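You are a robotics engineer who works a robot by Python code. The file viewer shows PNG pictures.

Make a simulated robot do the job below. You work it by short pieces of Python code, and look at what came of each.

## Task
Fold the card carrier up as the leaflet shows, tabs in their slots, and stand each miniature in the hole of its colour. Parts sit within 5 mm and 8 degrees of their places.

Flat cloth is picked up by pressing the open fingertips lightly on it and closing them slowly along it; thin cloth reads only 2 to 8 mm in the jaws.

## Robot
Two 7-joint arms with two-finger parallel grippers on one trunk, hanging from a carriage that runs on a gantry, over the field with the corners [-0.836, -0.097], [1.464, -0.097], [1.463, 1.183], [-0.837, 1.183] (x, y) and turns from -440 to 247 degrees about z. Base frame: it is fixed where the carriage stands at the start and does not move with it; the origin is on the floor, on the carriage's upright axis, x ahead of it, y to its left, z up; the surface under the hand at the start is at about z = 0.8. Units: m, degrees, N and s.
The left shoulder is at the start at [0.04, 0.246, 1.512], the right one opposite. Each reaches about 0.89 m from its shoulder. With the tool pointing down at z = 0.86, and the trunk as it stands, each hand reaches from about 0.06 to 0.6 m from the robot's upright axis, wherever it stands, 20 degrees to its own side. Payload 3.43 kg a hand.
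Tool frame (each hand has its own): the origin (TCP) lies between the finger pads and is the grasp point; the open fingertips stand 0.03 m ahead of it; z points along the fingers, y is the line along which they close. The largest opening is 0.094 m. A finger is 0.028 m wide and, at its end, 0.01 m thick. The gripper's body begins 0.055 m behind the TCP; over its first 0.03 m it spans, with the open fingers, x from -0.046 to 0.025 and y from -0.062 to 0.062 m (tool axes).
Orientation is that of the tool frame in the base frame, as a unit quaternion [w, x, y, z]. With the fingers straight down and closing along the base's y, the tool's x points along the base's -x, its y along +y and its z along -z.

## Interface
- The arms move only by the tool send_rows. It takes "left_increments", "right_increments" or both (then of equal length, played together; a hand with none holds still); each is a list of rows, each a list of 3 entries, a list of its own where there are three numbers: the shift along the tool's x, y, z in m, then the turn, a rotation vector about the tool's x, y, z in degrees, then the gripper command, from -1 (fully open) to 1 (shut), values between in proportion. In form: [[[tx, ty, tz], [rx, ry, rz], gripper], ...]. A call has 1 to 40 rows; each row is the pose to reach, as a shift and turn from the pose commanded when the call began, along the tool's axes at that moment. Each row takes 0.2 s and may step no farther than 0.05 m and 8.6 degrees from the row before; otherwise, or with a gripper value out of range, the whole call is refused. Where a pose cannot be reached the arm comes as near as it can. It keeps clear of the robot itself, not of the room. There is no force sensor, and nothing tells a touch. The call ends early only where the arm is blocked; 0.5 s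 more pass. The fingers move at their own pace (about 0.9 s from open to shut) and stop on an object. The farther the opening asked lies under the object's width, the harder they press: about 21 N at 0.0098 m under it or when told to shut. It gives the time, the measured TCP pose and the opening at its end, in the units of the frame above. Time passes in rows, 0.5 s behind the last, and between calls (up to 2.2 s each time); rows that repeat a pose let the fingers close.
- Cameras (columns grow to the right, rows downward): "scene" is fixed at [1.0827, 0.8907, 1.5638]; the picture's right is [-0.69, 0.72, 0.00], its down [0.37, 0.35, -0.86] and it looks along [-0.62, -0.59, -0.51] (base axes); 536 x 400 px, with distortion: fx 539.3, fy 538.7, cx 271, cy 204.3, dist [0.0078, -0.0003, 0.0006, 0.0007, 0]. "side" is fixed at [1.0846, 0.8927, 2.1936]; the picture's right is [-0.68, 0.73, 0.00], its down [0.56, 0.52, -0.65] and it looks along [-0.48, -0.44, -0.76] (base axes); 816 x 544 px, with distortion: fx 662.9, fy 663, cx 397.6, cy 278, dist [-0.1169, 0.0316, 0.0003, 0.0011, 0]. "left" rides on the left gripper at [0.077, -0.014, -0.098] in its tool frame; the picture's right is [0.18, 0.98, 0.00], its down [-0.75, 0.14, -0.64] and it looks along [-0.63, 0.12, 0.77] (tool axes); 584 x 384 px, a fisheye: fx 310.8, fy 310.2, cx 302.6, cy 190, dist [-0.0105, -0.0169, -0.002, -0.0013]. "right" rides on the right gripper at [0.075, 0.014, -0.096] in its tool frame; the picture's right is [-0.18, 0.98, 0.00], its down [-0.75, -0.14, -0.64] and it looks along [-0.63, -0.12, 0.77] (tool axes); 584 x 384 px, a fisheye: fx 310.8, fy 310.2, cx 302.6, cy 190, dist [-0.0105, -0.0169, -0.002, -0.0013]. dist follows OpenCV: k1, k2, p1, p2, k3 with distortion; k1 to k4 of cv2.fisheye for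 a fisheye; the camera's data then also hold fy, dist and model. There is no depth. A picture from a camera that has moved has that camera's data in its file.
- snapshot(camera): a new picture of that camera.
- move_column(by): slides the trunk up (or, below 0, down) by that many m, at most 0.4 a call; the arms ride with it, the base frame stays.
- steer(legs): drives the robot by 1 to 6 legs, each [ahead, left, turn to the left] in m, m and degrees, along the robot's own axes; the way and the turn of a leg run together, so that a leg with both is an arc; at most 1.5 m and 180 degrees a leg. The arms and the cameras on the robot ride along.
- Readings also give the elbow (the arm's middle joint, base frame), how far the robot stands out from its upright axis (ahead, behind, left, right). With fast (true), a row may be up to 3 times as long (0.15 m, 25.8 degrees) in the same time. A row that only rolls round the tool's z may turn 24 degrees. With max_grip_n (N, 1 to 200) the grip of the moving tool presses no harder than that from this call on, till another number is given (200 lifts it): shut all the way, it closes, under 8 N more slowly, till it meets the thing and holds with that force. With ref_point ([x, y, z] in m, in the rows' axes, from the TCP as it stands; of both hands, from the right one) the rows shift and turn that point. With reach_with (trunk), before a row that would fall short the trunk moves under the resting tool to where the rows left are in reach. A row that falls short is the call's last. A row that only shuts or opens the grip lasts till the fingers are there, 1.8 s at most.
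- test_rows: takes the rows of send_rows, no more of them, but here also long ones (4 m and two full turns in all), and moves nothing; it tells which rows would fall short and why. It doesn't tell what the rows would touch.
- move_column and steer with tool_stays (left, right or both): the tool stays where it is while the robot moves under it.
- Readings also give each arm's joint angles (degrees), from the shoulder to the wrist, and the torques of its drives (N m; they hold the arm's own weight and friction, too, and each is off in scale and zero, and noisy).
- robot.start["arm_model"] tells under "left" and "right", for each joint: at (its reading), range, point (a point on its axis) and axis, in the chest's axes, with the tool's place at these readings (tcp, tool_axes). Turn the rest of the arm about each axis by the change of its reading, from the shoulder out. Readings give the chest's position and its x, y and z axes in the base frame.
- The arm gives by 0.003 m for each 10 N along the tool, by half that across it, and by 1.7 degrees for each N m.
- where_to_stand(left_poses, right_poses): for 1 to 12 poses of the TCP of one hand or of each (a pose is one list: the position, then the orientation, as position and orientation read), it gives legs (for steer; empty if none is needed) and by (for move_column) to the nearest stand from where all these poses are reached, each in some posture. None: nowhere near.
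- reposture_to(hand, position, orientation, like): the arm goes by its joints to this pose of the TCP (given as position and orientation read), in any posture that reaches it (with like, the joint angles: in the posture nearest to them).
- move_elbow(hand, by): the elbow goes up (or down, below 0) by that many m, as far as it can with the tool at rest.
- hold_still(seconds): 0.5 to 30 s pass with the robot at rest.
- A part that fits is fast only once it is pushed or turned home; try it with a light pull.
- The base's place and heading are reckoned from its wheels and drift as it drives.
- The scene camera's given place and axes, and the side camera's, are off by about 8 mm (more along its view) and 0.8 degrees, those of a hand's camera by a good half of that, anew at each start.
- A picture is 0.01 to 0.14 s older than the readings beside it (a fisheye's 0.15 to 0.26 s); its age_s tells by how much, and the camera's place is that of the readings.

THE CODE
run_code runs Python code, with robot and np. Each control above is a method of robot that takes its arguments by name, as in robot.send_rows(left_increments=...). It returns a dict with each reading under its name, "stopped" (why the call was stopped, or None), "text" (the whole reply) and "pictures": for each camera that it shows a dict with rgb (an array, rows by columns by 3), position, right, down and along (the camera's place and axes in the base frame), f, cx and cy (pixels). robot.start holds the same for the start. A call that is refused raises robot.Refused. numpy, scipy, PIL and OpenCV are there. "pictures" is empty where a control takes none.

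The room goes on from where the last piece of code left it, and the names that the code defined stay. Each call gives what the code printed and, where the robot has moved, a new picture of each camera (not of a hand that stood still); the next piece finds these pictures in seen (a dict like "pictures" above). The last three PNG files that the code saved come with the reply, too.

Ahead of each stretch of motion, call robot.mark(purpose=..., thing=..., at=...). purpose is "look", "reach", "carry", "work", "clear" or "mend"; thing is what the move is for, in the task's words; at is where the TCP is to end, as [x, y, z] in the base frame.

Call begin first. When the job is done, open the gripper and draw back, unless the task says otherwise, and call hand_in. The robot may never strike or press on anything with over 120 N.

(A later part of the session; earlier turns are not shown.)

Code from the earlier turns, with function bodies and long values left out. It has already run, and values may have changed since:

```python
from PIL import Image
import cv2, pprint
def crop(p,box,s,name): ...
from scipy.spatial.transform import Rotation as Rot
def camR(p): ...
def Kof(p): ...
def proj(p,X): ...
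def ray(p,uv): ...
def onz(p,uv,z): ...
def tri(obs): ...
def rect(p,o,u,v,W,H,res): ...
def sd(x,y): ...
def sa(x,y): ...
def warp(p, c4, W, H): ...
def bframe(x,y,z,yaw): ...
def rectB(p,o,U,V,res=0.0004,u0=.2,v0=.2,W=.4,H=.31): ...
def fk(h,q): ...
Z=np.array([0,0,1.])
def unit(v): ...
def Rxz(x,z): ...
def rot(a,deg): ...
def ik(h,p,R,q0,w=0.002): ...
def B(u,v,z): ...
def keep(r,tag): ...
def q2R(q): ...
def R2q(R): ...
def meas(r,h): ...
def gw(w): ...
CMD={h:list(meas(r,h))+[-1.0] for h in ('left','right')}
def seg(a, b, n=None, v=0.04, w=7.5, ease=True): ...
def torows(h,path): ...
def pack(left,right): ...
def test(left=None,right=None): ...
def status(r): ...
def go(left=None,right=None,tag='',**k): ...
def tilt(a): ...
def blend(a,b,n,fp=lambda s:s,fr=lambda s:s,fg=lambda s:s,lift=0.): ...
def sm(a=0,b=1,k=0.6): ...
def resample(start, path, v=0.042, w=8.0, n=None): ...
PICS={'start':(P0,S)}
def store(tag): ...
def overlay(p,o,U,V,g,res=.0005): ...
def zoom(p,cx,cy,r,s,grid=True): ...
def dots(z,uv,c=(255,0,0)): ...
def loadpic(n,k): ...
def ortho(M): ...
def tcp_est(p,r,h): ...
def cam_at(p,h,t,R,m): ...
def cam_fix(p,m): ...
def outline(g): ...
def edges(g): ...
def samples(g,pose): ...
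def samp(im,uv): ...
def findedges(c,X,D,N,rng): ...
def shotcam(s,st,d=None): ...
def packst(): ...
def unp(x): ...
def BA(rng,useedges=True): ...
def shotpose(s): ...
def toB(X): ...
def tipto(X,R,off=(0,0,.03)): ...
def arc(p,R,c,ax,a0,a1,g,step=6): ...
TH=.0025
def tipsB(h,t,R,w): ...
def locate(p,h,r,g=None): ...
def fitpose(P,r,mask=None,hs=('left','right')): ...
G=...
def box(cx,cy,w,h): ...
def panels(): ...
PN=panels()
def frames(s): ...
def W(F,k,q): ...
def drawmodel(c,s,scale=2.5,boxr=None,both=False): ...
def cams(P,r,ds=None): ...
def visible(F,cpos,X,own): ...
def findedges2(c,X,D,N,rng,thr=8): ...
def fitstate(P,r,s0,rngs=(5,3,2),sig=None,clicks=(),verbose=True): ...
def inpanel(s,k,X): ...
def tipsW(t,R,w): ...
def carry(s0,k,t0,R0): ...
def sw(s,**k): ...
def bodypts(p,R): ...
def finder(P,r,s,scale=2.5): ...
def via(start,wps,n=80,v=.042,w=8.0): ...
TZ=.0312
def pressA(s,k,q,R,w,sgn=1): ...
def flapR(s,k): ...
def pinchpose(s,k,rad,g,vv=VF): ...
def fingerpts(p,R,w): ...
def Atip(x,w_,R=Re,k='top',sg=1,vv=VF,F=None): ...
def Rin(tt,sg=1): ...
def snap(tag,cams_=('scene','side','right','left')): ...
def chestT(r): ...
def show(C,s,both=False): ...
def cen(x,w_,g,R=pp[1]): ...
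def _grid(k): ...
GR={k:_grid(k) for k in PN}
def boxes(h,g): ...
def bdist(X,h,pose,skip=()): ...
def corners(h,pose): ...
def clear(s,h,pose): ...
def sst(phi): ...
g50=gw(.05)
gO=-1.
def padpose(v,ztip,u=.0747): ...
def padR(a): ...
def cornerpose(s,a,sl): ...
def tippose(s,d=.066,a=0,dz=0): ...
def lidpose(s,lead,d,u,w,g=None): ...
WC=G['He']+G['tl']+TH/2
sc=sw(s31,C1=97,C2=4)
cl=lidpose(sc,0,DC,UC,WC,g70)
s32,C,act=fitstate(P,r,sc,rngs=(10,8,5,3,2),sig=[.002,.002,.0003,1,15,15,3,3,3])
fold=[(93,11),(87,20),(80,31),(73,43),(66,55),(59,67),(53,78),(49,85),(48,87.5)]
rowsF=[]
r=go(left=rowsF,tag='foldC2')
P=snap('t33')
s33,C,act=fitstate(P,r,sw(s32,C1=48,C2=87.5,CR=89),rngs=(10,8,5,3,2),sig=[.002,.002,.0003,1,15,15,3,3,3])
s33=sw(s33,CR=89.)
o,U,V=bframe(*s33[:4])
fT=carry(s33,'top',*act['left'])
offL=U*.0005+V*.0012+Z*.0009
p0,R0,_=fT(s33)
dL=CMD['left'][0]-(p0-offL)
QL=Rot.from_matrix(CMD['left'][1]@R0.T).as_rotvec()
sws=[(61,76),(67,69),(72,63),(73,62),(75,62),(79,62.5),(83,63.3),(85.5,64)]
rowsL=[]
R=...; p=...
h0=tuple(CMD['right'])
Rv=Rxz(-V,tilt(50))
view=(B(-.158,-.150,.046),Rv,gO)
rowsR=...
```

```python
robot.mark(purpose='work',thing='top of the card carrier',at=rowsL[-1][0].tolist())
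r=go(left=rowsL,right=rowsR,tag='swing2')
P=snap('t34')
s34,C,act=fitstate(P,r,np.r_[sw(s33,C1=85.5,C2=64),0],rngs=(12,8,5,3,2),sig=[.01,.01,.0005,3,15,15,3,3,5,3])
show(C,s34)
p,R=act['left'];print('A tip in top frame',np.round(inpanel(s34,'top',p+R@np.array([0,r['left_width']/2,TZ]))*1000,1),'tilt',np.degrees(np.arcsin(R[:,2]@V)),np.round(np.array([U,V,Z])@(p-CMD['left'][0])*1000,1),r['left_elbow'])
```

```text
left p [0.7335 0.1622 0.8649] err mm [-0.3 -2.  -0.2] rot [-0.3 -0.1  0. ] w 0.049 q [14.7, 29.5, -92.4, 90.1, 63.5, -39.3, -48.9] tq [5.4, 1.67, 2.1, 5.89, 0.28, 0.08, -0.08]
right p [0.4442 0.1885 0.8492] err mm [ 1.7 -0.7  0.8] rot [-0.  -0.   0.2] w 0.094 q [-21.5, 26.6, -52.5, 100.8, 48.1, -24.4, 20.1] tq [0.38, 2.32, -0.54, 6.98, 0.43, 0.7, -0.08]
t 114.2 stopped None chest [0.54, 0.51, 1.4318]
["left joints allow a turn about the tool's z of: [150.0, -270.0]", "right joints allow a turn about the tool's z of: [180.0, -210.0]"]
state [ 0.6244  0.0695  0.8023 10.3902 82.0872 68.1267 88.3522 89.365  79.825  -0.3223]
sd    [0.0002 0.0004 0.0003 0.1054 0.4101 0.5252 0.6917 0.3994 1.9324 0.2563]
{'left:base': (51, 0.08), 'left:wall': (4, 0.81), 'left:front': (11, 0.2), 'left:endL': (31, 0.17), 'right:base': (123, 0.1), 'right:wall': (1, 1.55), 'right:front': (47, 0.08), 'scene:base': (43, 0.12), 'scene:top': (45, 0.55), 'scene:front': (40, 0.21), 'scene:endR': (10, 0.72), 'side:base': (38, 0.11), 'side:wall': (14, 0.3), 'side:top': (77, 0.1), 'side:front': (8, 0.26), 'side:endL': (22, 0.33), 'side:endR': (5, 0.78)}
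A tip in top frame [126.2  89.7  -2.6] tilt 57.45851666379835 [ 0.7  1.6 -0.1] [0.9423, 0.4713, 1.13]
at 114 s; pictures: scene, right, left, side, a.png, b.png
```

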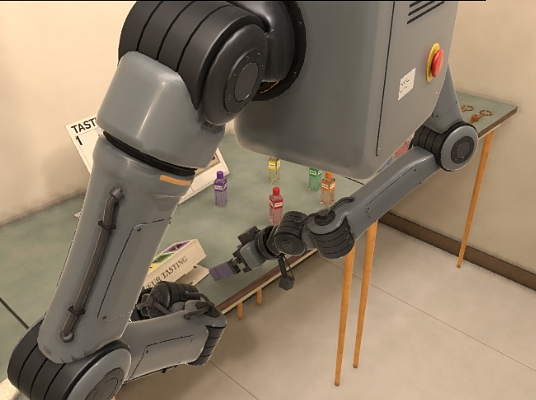

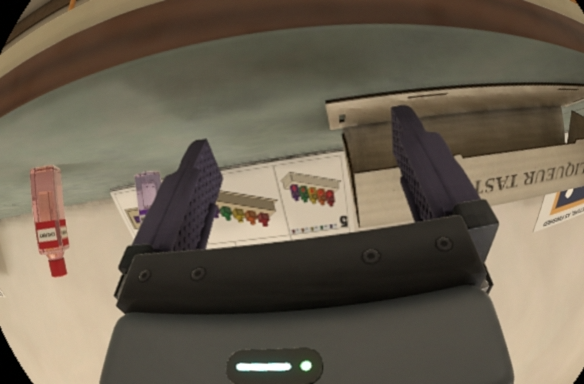

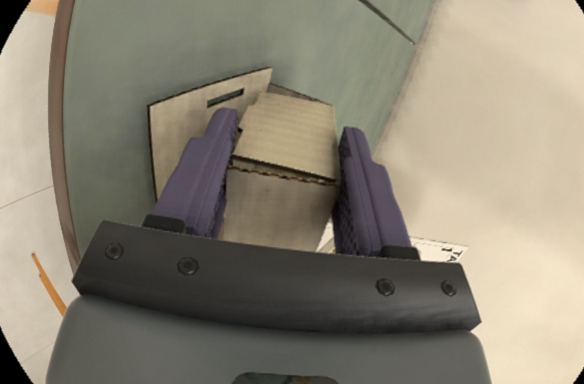

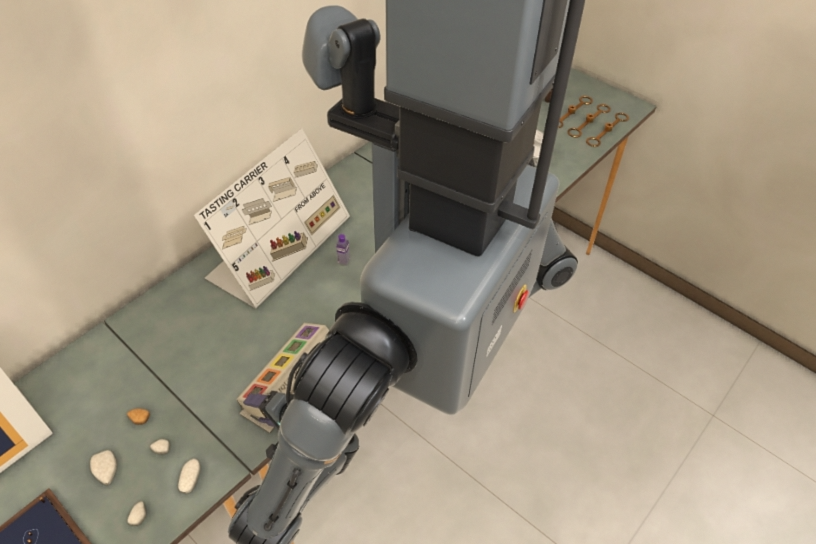

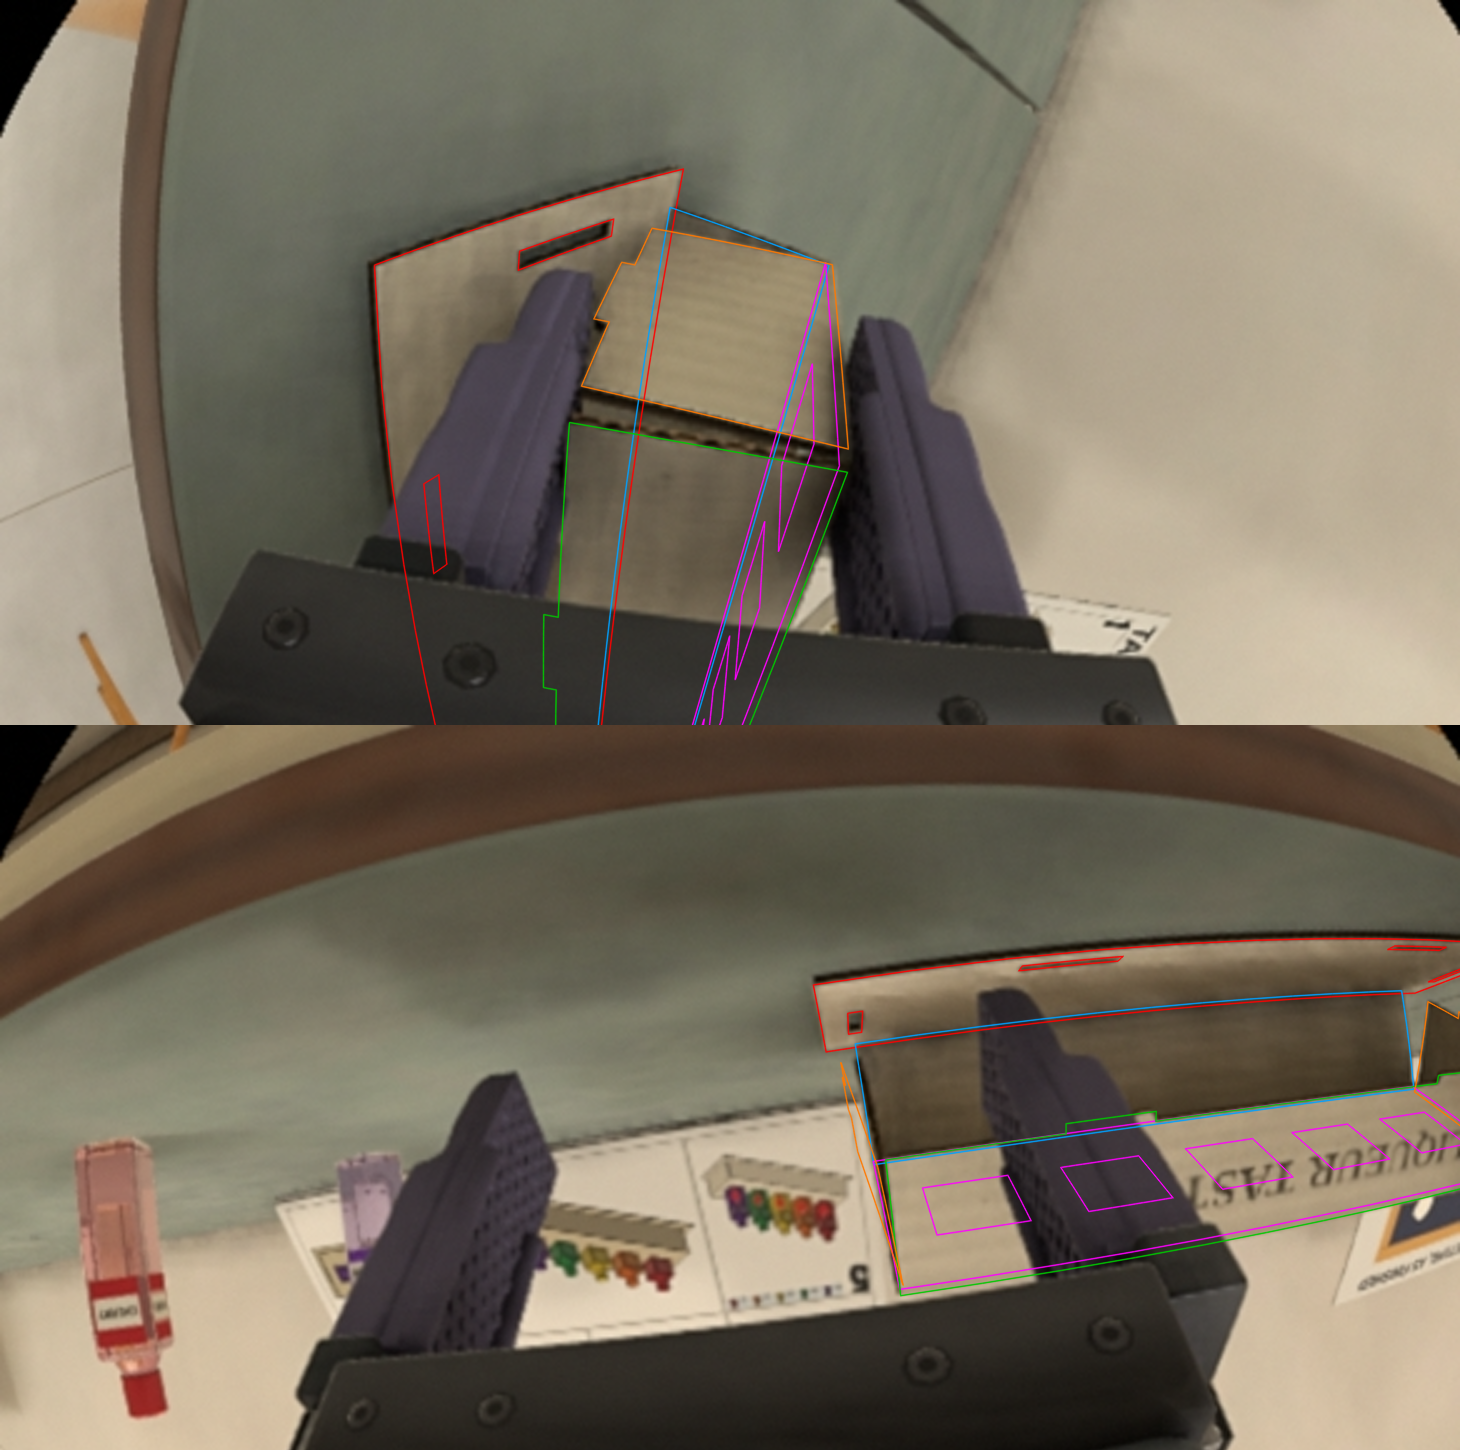

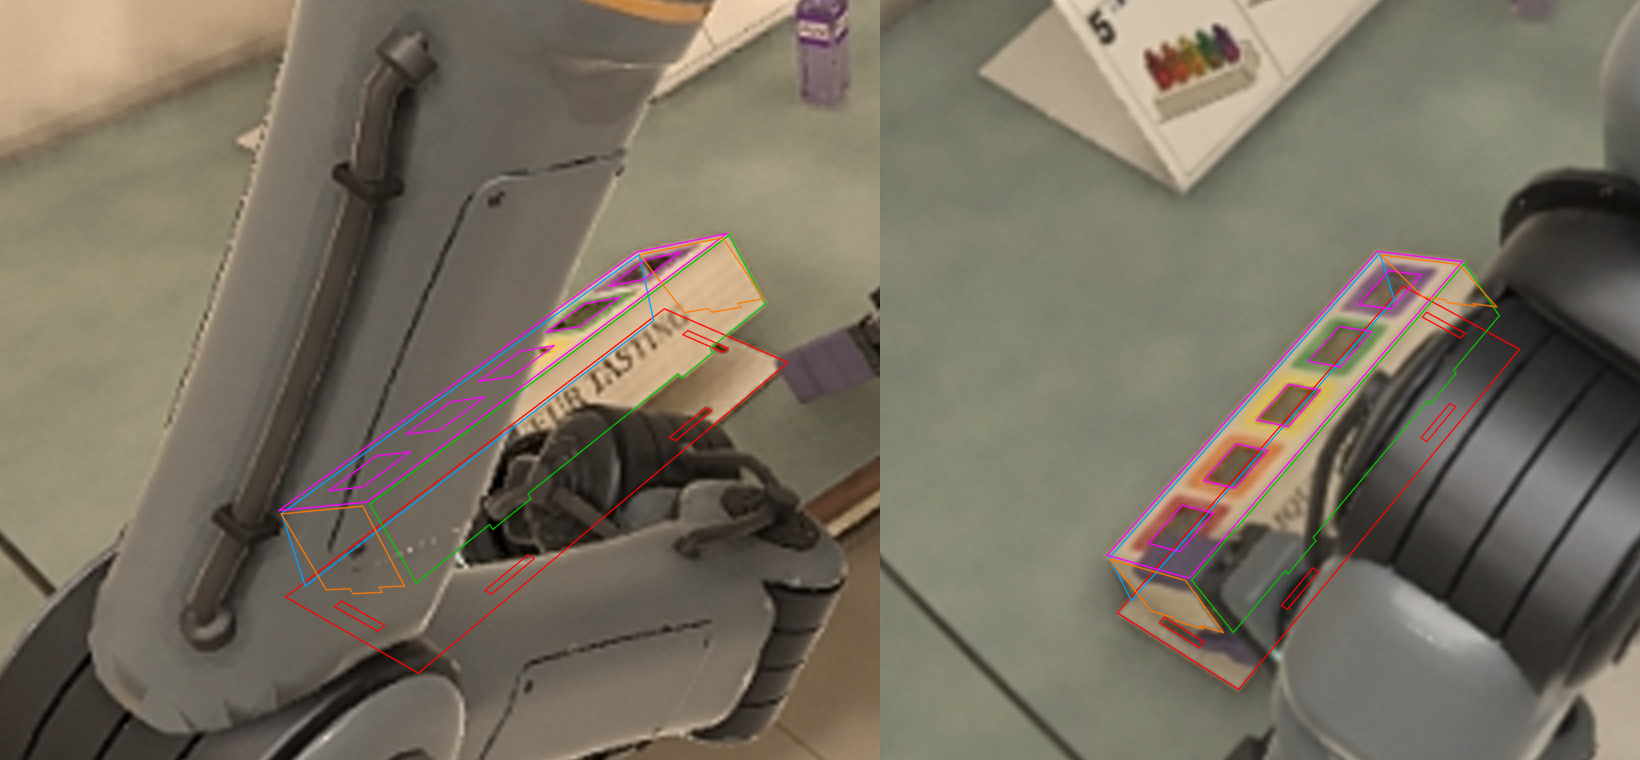

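```python
s34,C,act=fitstate(P,r,np.r_[sw(s34[:9],CR=89.1,C3=89.5),0],rngs=(3,2),sig=[.01,.01,.0005,3,15,15,1,1,.2,.3])
c=C['right']
box=(315,90,385,240)
Image.fromarray(np.hstack([drawmodel(c,s34,7,box,True),cv2.resize(c['rgb'],None,fx=7,fy=7,interpolation=cv2.INTER_CUBIC)[box[1]*7:box[3]*7,box[0]*7:box[2]*7]])).save('a.png')
c=C['left'];box=(130,55,370,260)
Image.fromarray(np.hstack([drawmodel(c,s34,4,box,True),cv2.resize(c['rgb'],None,fx=4,fy=4,interpolation=cv2.INTER_CUBIC)[box[1]*4:box[3]*4,box[0]*4:box[2]*4]])).save('b.png')
print(r['right_elbow'])
```

```text
state [ 0.6244  0.0696  0.8022 10.3688 82.2864 67.8848 88.7296 89.2126 89.0939 -0.1575]
sd    [0.0002 0.0004 0.0003 0.1037 0.3901 0.4895 0.5966 0.3664 0.1999 0.1933]
{'left:base': (51, 0.08), 'left:wall': (4, 0.75), 'left:front': (9, 0.13), 'left:endL': (30, 0.19), 'right:base': (122, 0.1), 'right:front': (47, 0.08), 'scene:base': (43, 0.14), 'scene:top': (42, 0.57), 'scene:front': (40, 0.25), 'scene:endR': (10, 1.96), 'side:base': (38, 0.09), 'side:wall': (14, 0.31), 'side:top': (77, 0.12), 'side:front': (8, 0.29), 'side:endL': (22, 0.31), 'side:endR': (6, 1.35)}
[0.1588, 0.4888, 1.1356]
at 114 s; pictures: a.png, b.png
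```

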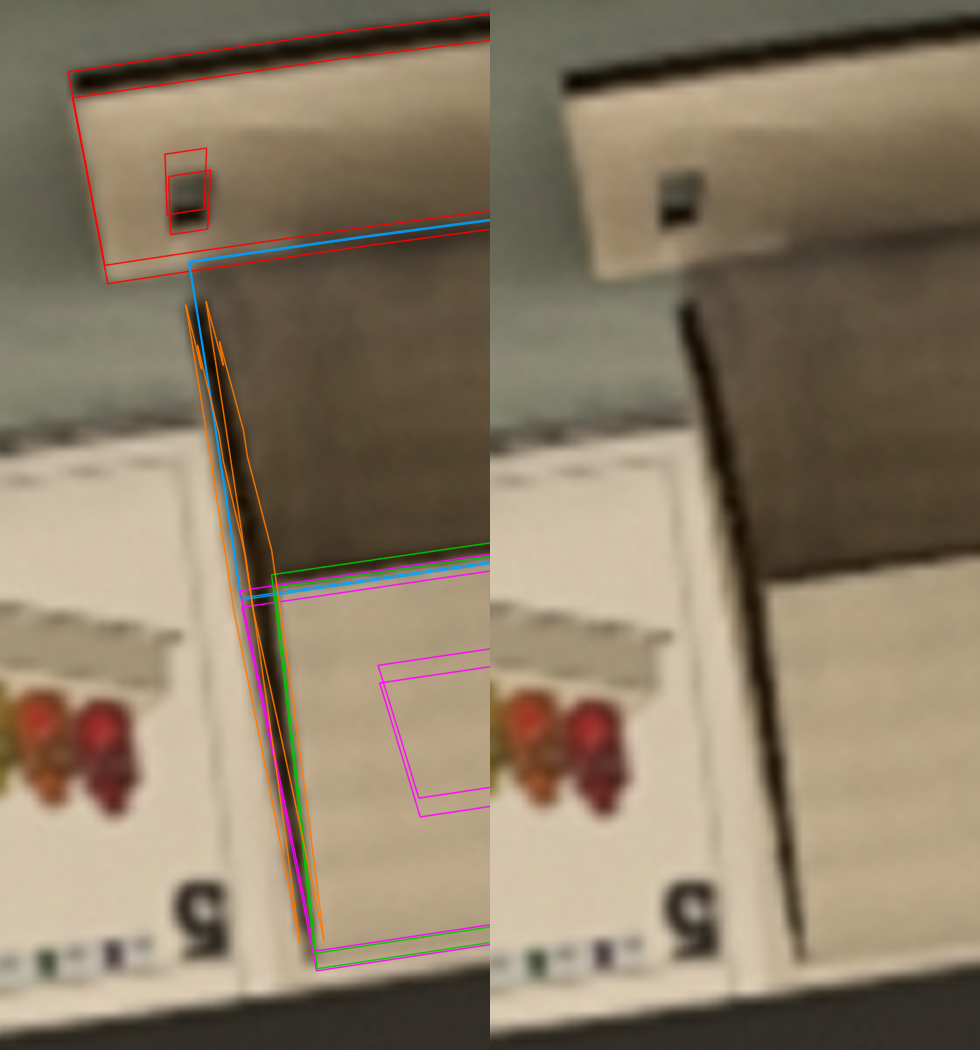

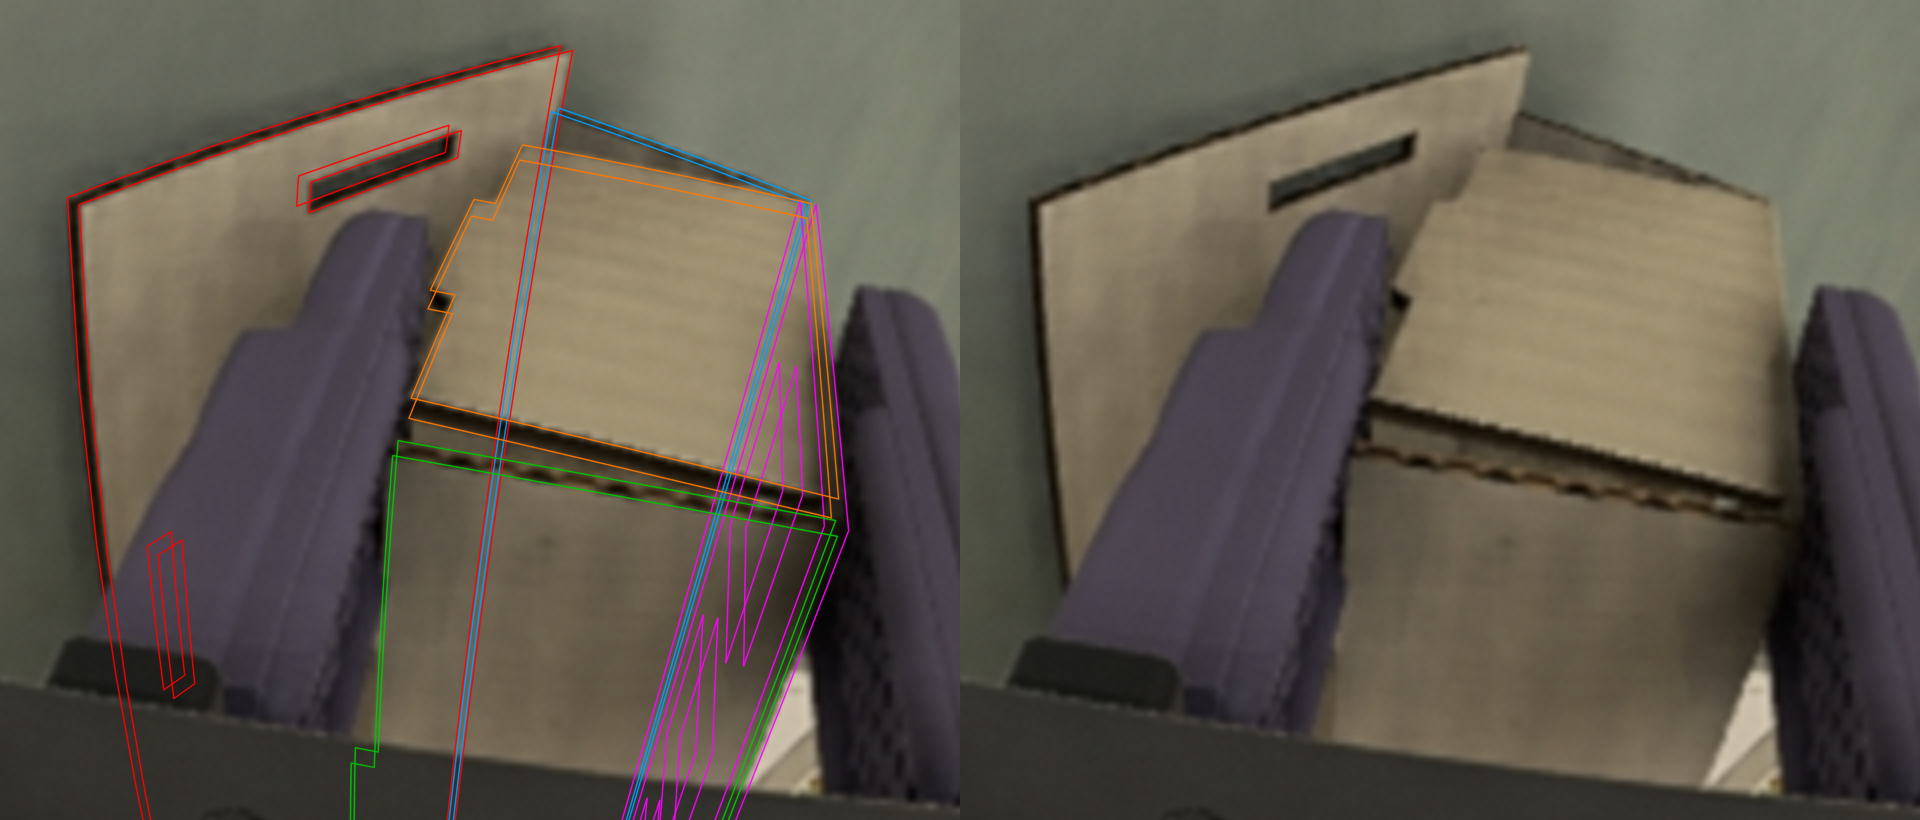

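```python
s34=s34[:9];o,U,V=bframe(*s34[:4])
p,R=act['left'];offL=p-CMD['left'][0];print('offset',np.round(np.array([U,V,Z])@offL*1000,1))
qT=inpanel(s34,'top',p+R@np.array([0,r['left_width']/2,TZ]));print(qT)
qT[2]=-TH
def tp(s,a,w,g=None,dz=0,q=None,off=None):
    R=Rxz(U,tilt(a));X=W(frames(s),'top',qT if q is None else q)[0]
    return (X-R@np.array([0,w/2,TZ])-(offL if off is None else off)+Z*dz,R,gw(w) if g is None else g)
g68=gw(.068)
c=CMD['left']
plan=[(83.3,64.5,51,.056),(83.5,67,43,.063),(84,70,35,.068),(85,73.5,27,.068),(86,77,20,.068),(86.6,79.5,15,.068)]
rowsL=[(c[0],c[1],gw(.056))]+[tp(sw(s34,C1=a,C2=b),t,w_,g68) for a,b,t,w_ in plan]
for (a,b,t,w_),q in zip(plan,rowsL[1:]):
    s=sw(s34,C1=a,C2=b);F=frames(s);pose=(q[0]+offL,q[1],gw(w_))
    d=bdist(np.vstack([W(F,k,GR[k]) for k in PN]),'left',pose,skip=('tip+',));m=min(d,key=d.get)
    print(a,b,np.round(toB(q[0])*1000,1),m,round(d[m]*1000,1),clear(s,'left',pose).split('|')[1])
t=test(left=rowsL)
if 'every row' in t['text']:
    robot.mark(purpose='work',thing='top of the card carrier',at=rowsL[-1][0].tolist())
    r=go(left=rowsL,tag='swing3')
    P=snap('t35')
    SG=[.01,.01,.0005,3,15,15,1,1,.2,.5]
    s35,C,act=fitstate(P,r,np.r_[sw(s34,C1=86.6,C2=79.5),0],rngs=(12,8,5,3,2),sig=SG)
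    show(C,s35)
    p,R=act['left'];print('A tip in top frame',np.round(inpanel(s35,'top',p+R@np.array([0,r['left_width']/2,TZ]))*1000,1),np.round(np.array([U,V,Z])@(p-CMD['left'][0])*1000,1))
```

```text
offset [ 0.7  1.6 -0.2]
[ 0.1262  0.0898 -0.0024]
83.3 64.5 [125.5 -75.5  66.4] fin+ 4.0  table 20
83.5 67 [125.5 -79.2  68.1] fin+ 8.2  table 19
84 70 [125.5 -82.4  70.5] tip- 11.1  table 22
85 73.5 [125.5 -83.4  73.7] tip- 10.7  table 28
86 77 [125.5 -83.6  75.8] tip- 18.2  table 34
86.6 79.5 [125.5 -83.1  77.1] fin+ 21.6  table 38
every row is in reach
left p [0.733  0.1741 0.8796] err mm [0.1 0.2 0.3] rot [-0.1  0.2 -0.2] w 0.0685 q [-3.7, 20.5, -33.6, 103.9, -24.5, -75.2, -29.3] tq [6.44, 1.2, 2.29, 8.21, 0.36, 0.02, 0.01]
right p [0.4441 0.1887 0.8491] err mm [ 1.6 -0.5  0.7] rot [-0.   0.1  0.2] w 0.094 q [-21.5, 26.6, -52.5, 100.8, 48.2, -24.4, 20.1] tq [0.02, 1.84, -0.36, 7.61, 0.24, 0.81, -0.03]
t 116.5 stopped None chest [0.5398, 0.5102, 1.4317]
["left joints allow a turn about the tool's z of: [250.0, -180.0]"]
state [ 0.626   0.0726  0.8021 11.1739 93.3579 69.2679 88.3617 89.2765 89.0905  0.0998]
sd    [0.0003 0.0005 0.0003 0.1131 0.3564 0.4034 0.3124 0.282  0.1999 0.229 ]
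{'left:base': (62, 0.15), 'left:wall': (7, 0.07), 'left:top': (25, 0.12), 'left:front': (35, 0.18), 'left:endL': (27, 0.15), 'right:base': (121, 0.09), 'right:front': (50, 0.1), 'scene:base': (29, 0.14), 'scene:wall': (7, 0.61), 'scene:front': (4, 1.09), 'scene:endL': (12, 0.36), 'scene:endR': (1, 0.55), 'side:base': (10, 0.76), 'side:wall': (13, 0.41), 'side:top': (15, 0.41), 'side:front': (5, 1.67), 'side:endL': (4, 0.49)}
A tip in top frame [124.2  83.   -3.1] [ 0.4 -0.8  0.7]
at 117 s; pictures: scene, left, side, a.png, b.png
```

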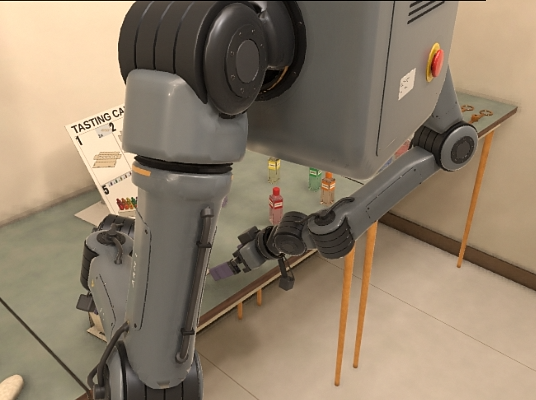

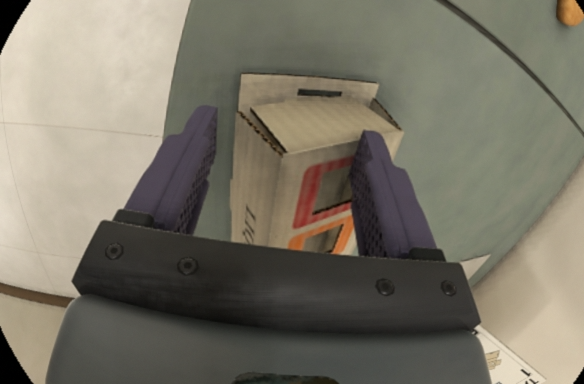

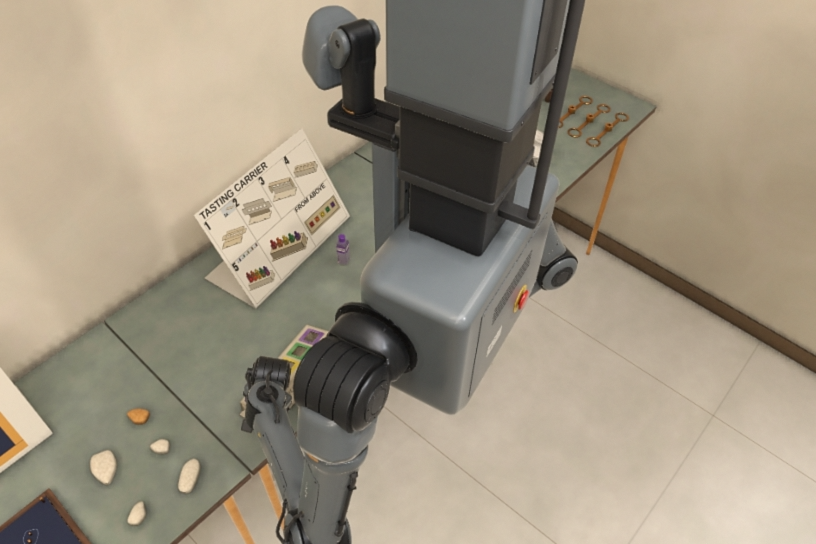

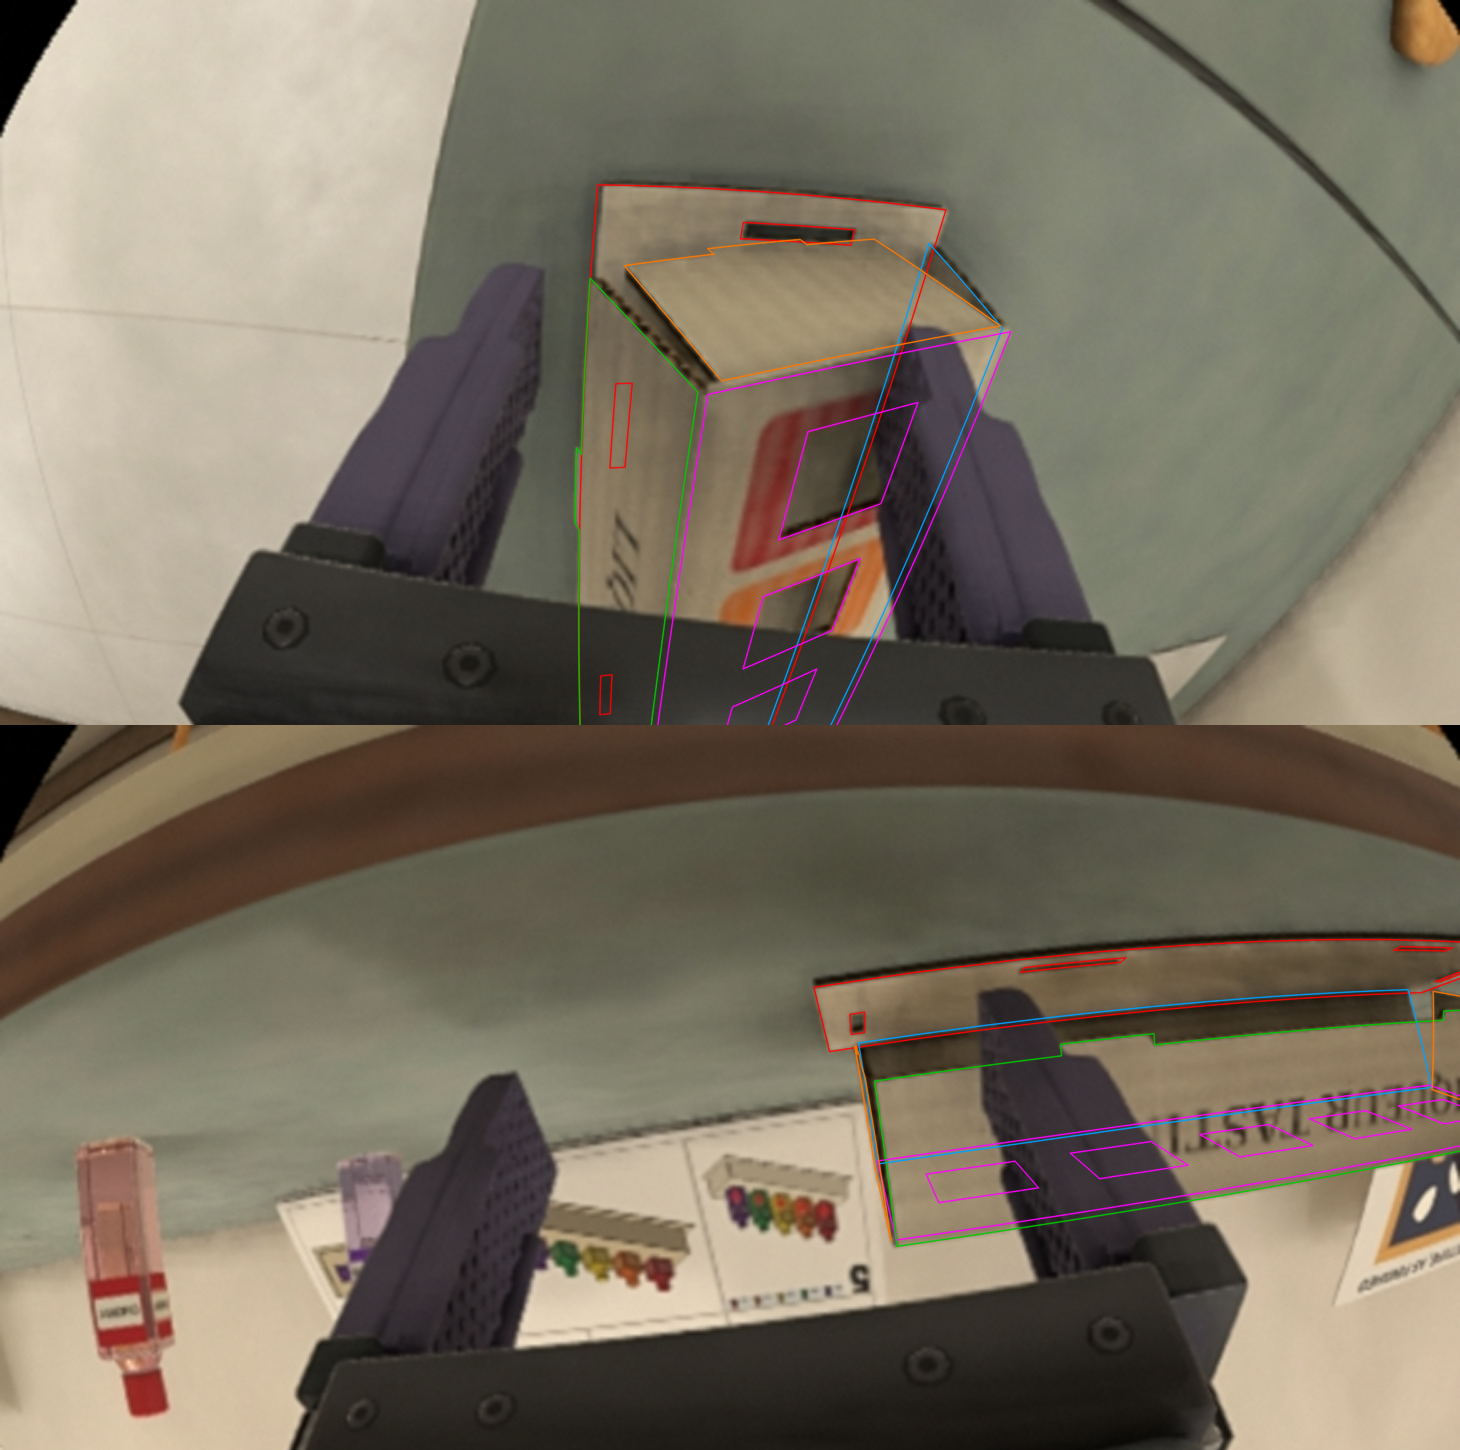

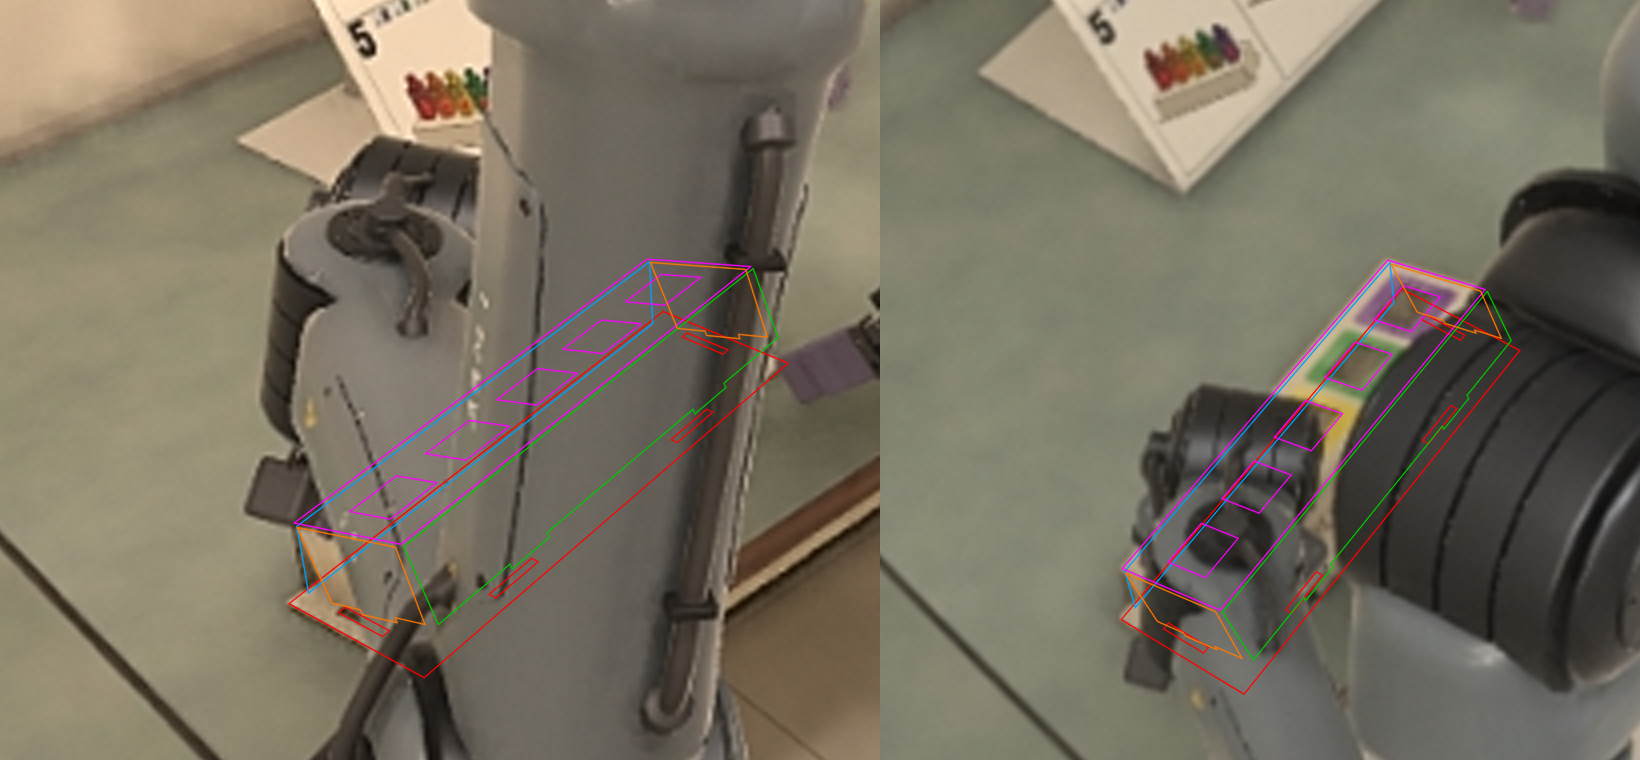

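```python
s35=s35[:9];o,U,V=bframe(*s35[:4])
p,R=act['left'];offL=p-CMD['left'][0]
qT=inpanel(s35,'top',p+R@np.array([0,r['left_width']/2,TZ]));print(qT)
def tp2(s,s0,dz=0):
    return (CMD['left'][0]+W(frames(s),'top',qT)[0]-W(frames(s0),'top',qT)[0]+Z*dz,CMD['left'][1],CMD['left'][2])
rowsL=[tp2(sw(s35,C1=a,C2=b),s35,dz) for a,b,dz in[(91,75,-.0002),(88.5,80,-.0004),(87.8,82.5,-.0004)]]
print([np.round(toB(q[0])*1000,1) for q in [CMD['left']]+rowsL])
robot.mark(purpose='work',thing='tabs of the card carrier',at=rowsL[-1][0].tolist())
r=go(left=rowsL,tag='swing4')
P=snap('t36')
s36,C,act=fitstate(P,r,np.r_[sw(s35,C1=89.5,C2=80),0],rngs=(8,5,3,2),sig=SG)
def zshow(C,s):
    a=[];
    for k,box,sc in(('left',(210,55,430,260),4),('right',(315,75,584,225),3)):
        c=C[k];a.append(np.hstack([drawmodel(c,s,sc,box,False),cv2.resize(c['rgb'],None,fx=sc,fy=sc,interpolation=cv2.INTER_CUBIC)[box[1]*sc:box[3]*sc,box[0]*sc:box[2]*sc]]))
    Image.fromarray(a[0]).save('a.png');Image.fromarray(a[1]).save('b.png')
def tabs(s):
    F=frames(s);f=lambda k,q:np.round(inpanel(s,'base',W(F,k,q)[0])*1000,1)
    vv=G['Hw']+G['Wt']+G['Hf']+G['tl'];e=G['L']/2+G['He']+G['tl']
    print('front tab',f('front',[.069,vv,-TH/2]),'(slot v -80.5)  endL tab',f('endL',[e,.072,-TH/2]),f('endL',[e,.098,-TH/2]),'(slot 129.7, -25..-55)  endR',f('endR',[-e,.072,-TH/2]))
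zshow(C,s36);tabs(s36)
p,R=act['left'];print('A tip in top frame',np.round(inpanel(s36,'top',p+R@np.array([0,r['left_width']/2,TZ]))*1000,1),np.round(np.array([U,V,Z])@(p-CMD['left'][0])*1000,1))
```

```text
[ 0.1242  0.0829 -0.0032]
[array([124.5, -78.6,  77.3]), array([124.5, -77.5,  75. ]), array([124.5, -76. ,  73.2]), array([124.5, -75.7,  72. ])]
left p [0.7341 0.1721 0.8744] err mm [0.6 1.  0.3] rot [-0.4  0.  -0.2] w 0.0682 q [-2.8, 20.8, -34.4, 102.5, -23.8, -74.2, -29.3] tq [7.06, 1.65, 2.98, 7.62, 0.31, 0.1, -0.07]
right p [0.4441 0.1888 0.849 ] err mm [ 1.6 -0.4  0.6] rot [-0.   0.1  0.2] w 0.094 q [-21.5, 26.6, -52.5, 100.8, 48.2, -24.4, 20.1] tq [0.53, 2.64, -0.34, 7.37, 0.35, 0.87, 0.02]
t 117.5 stopped None chest [0.5397, 0.5102, 1.4317]
["left joints allow a turn about the tool's z of: [250.0, -170.0]"]
state [ 0.6264  0.0706  0.8017 11.2873 92.6773 76.0626 86.3882 89.1328 89.0907 -0.1686]
sd    [0.0003 0.0004 0.0003 0.1111 0.3326 0.3724 0.3391 0.2589 0.1999 0.255 ]
{'left:base': (67, 0.16), 'left:wall': (4, 0.52), 'left:top': (22, 0.09), 'left:front': (31, 0.5), 'left:endL': (27, 0.11), 'right:base': (119, 0.09), 'right:front': (44, 0.13), 'scene:base': (28, 0.11), 'scene:wall': (10, 1.02), 'scene:front': (8, 0.53), 'scene:endL': (12, 0.6), 'scene:endR': (2, 0.54), 'side:base': (10, 0.25), 'side:wall': (10, 0.44), 'side:top': (16, 0.11), 'side:front': (5, 1.31), 'side:endL': (5, 0.28)}
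front tab [ 69.  -92.5  14.2] (slot v -80.5)  endL tab [130.2 -37.7   3.2] [130.2 -63.2   8.3] (slot 129.7, -25..-55)  endR [-130.2  -37.7    3.2]
A tip in top frame [124.6  80.7  -3.2] [ 0.7 -0.5  1.2]
at 118 s; pictures: scene, left, side, a.png, b.png
```

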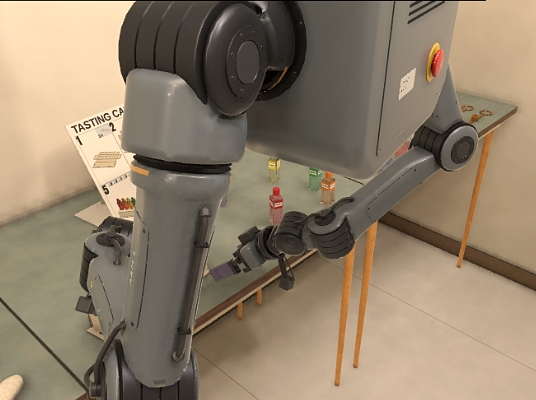

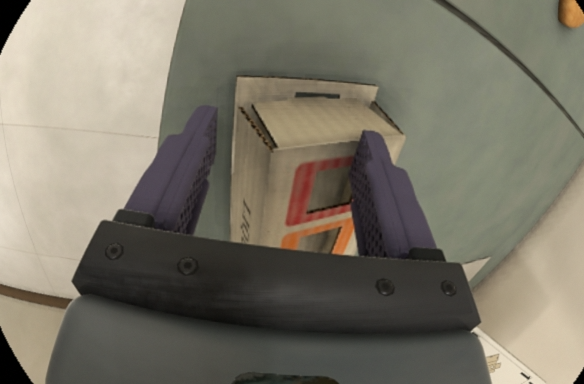

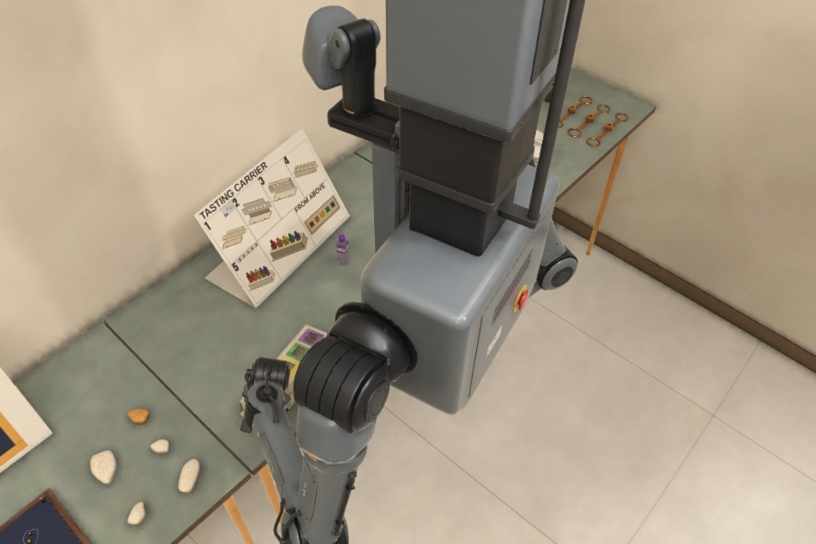

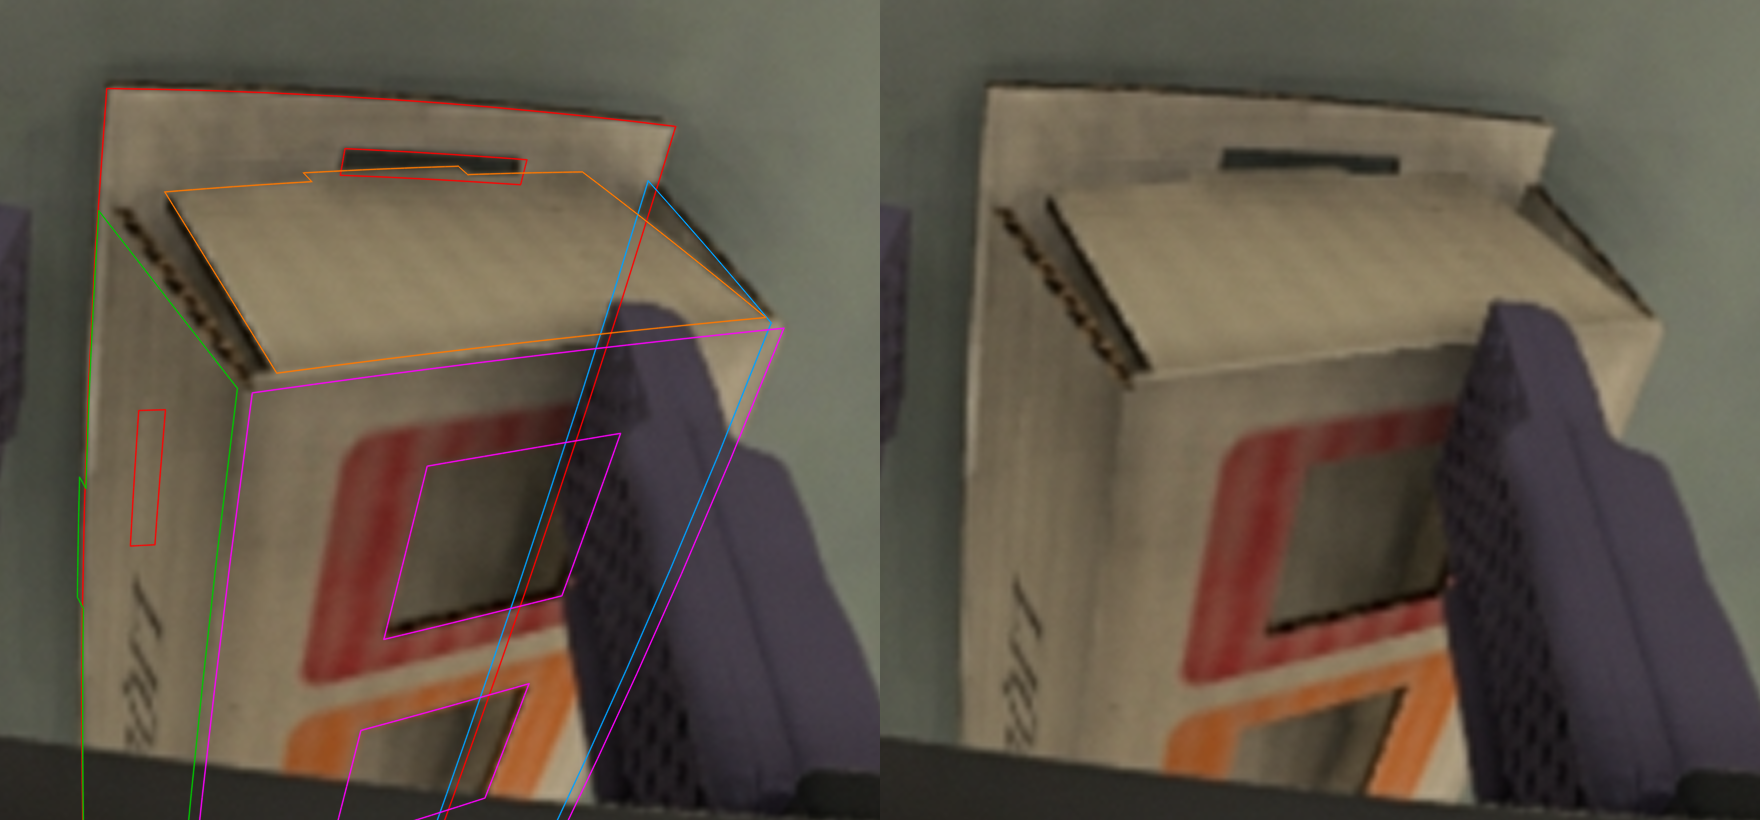

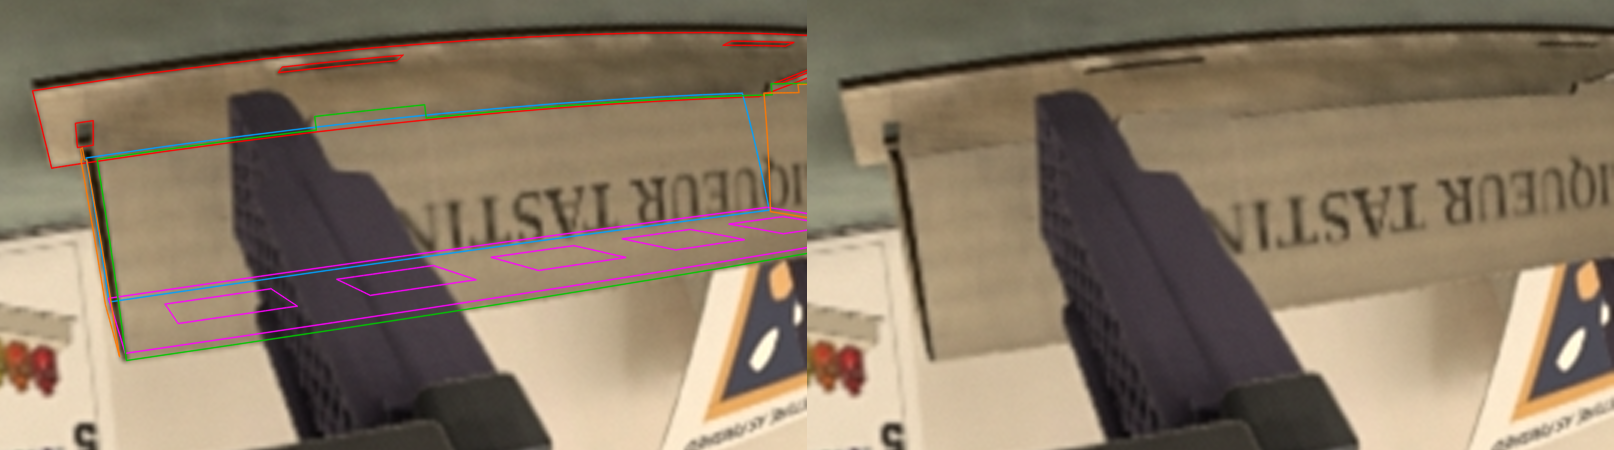

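```python
def up(im,box,sc): return cv2.resize(im,None,fx=sc,fy=sc,interpolation=cv2.INTER_CUBIC)[box[1]*sc:box[3]*sc,box[0]*sc:box[2]*sc]
rows_=[]
for k,box,sc in(('scene',(75,295,125,350),8),('right',(530,75,580,130),8),('right',(318,90,368,145),8)):
    rows_.append(np.hstack([up(PICS[t][0][k]['rgb'],box,sc) for t in('t34','t35','t36')]))
im=np.vstack(rows_).copy()
for x in range(0,im.shape[1],80): cv2.line(im,(x,0),(x,im.shape[0]),(0,255,255),1)
for y in range(0,im.shape[0],80): cv2.line(im,(0,y),(im.shape[1],y),(0,255,255),1)
Image.fromarray(im).save('a.png')
def shift(k,box,t0,t1):
    a,b=[PICS[t][0][k]['rgb'][box[1]:box[3],box[0]:box[2]].astype(np.float32).mean(2) for t in(t0,t1)]
    Wm=np.eye(2,3,dtype=np.float32)
    try: _,Wm=cv2.findTransformECC(a,b,Wm,cv2.MOTION_TRANSLATION,(3,100,1e-5),None,1)
    except Exception as e: return None
    return np.round(Wm[:,2],2)
for t0,t1 in(('t34','t35'),('t35','t36')):
    print(t0,t1,'scene corner',shift('scene',(80,326,95,340),t0,t1),'right near corner',shift('right',(320,96,338,112),t0,t1),'right far slot',shift('right',(550,80,582,92),t0,t1))
X=B(.1405,0,0);print('px per mm V',proj(C['scene'],X+V*.001)-proj(C['scene'],X),proj(C['right'],B(.069,-.0795,0))-proj(C['right'],B(.069,-.0805,0)),proj(C['right'],B(-.14,-.090,0))-proj(C['right'],B(-.14,-.091,0)))
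```

```text
t34 t35 scene corner None right near corner [0.17 1.11] right far slot [-0.48  0.44]
t35 t36 scene corner [-0.13  0.02] right near corner [0.52 0.19] right far slot [0.23 0.03]
px per mm V [[-0.3558 -0.1952]] [[-0.6224  0.2842]] [[0.0948 0.4061]]
at 118 s; pictures: a.png
```

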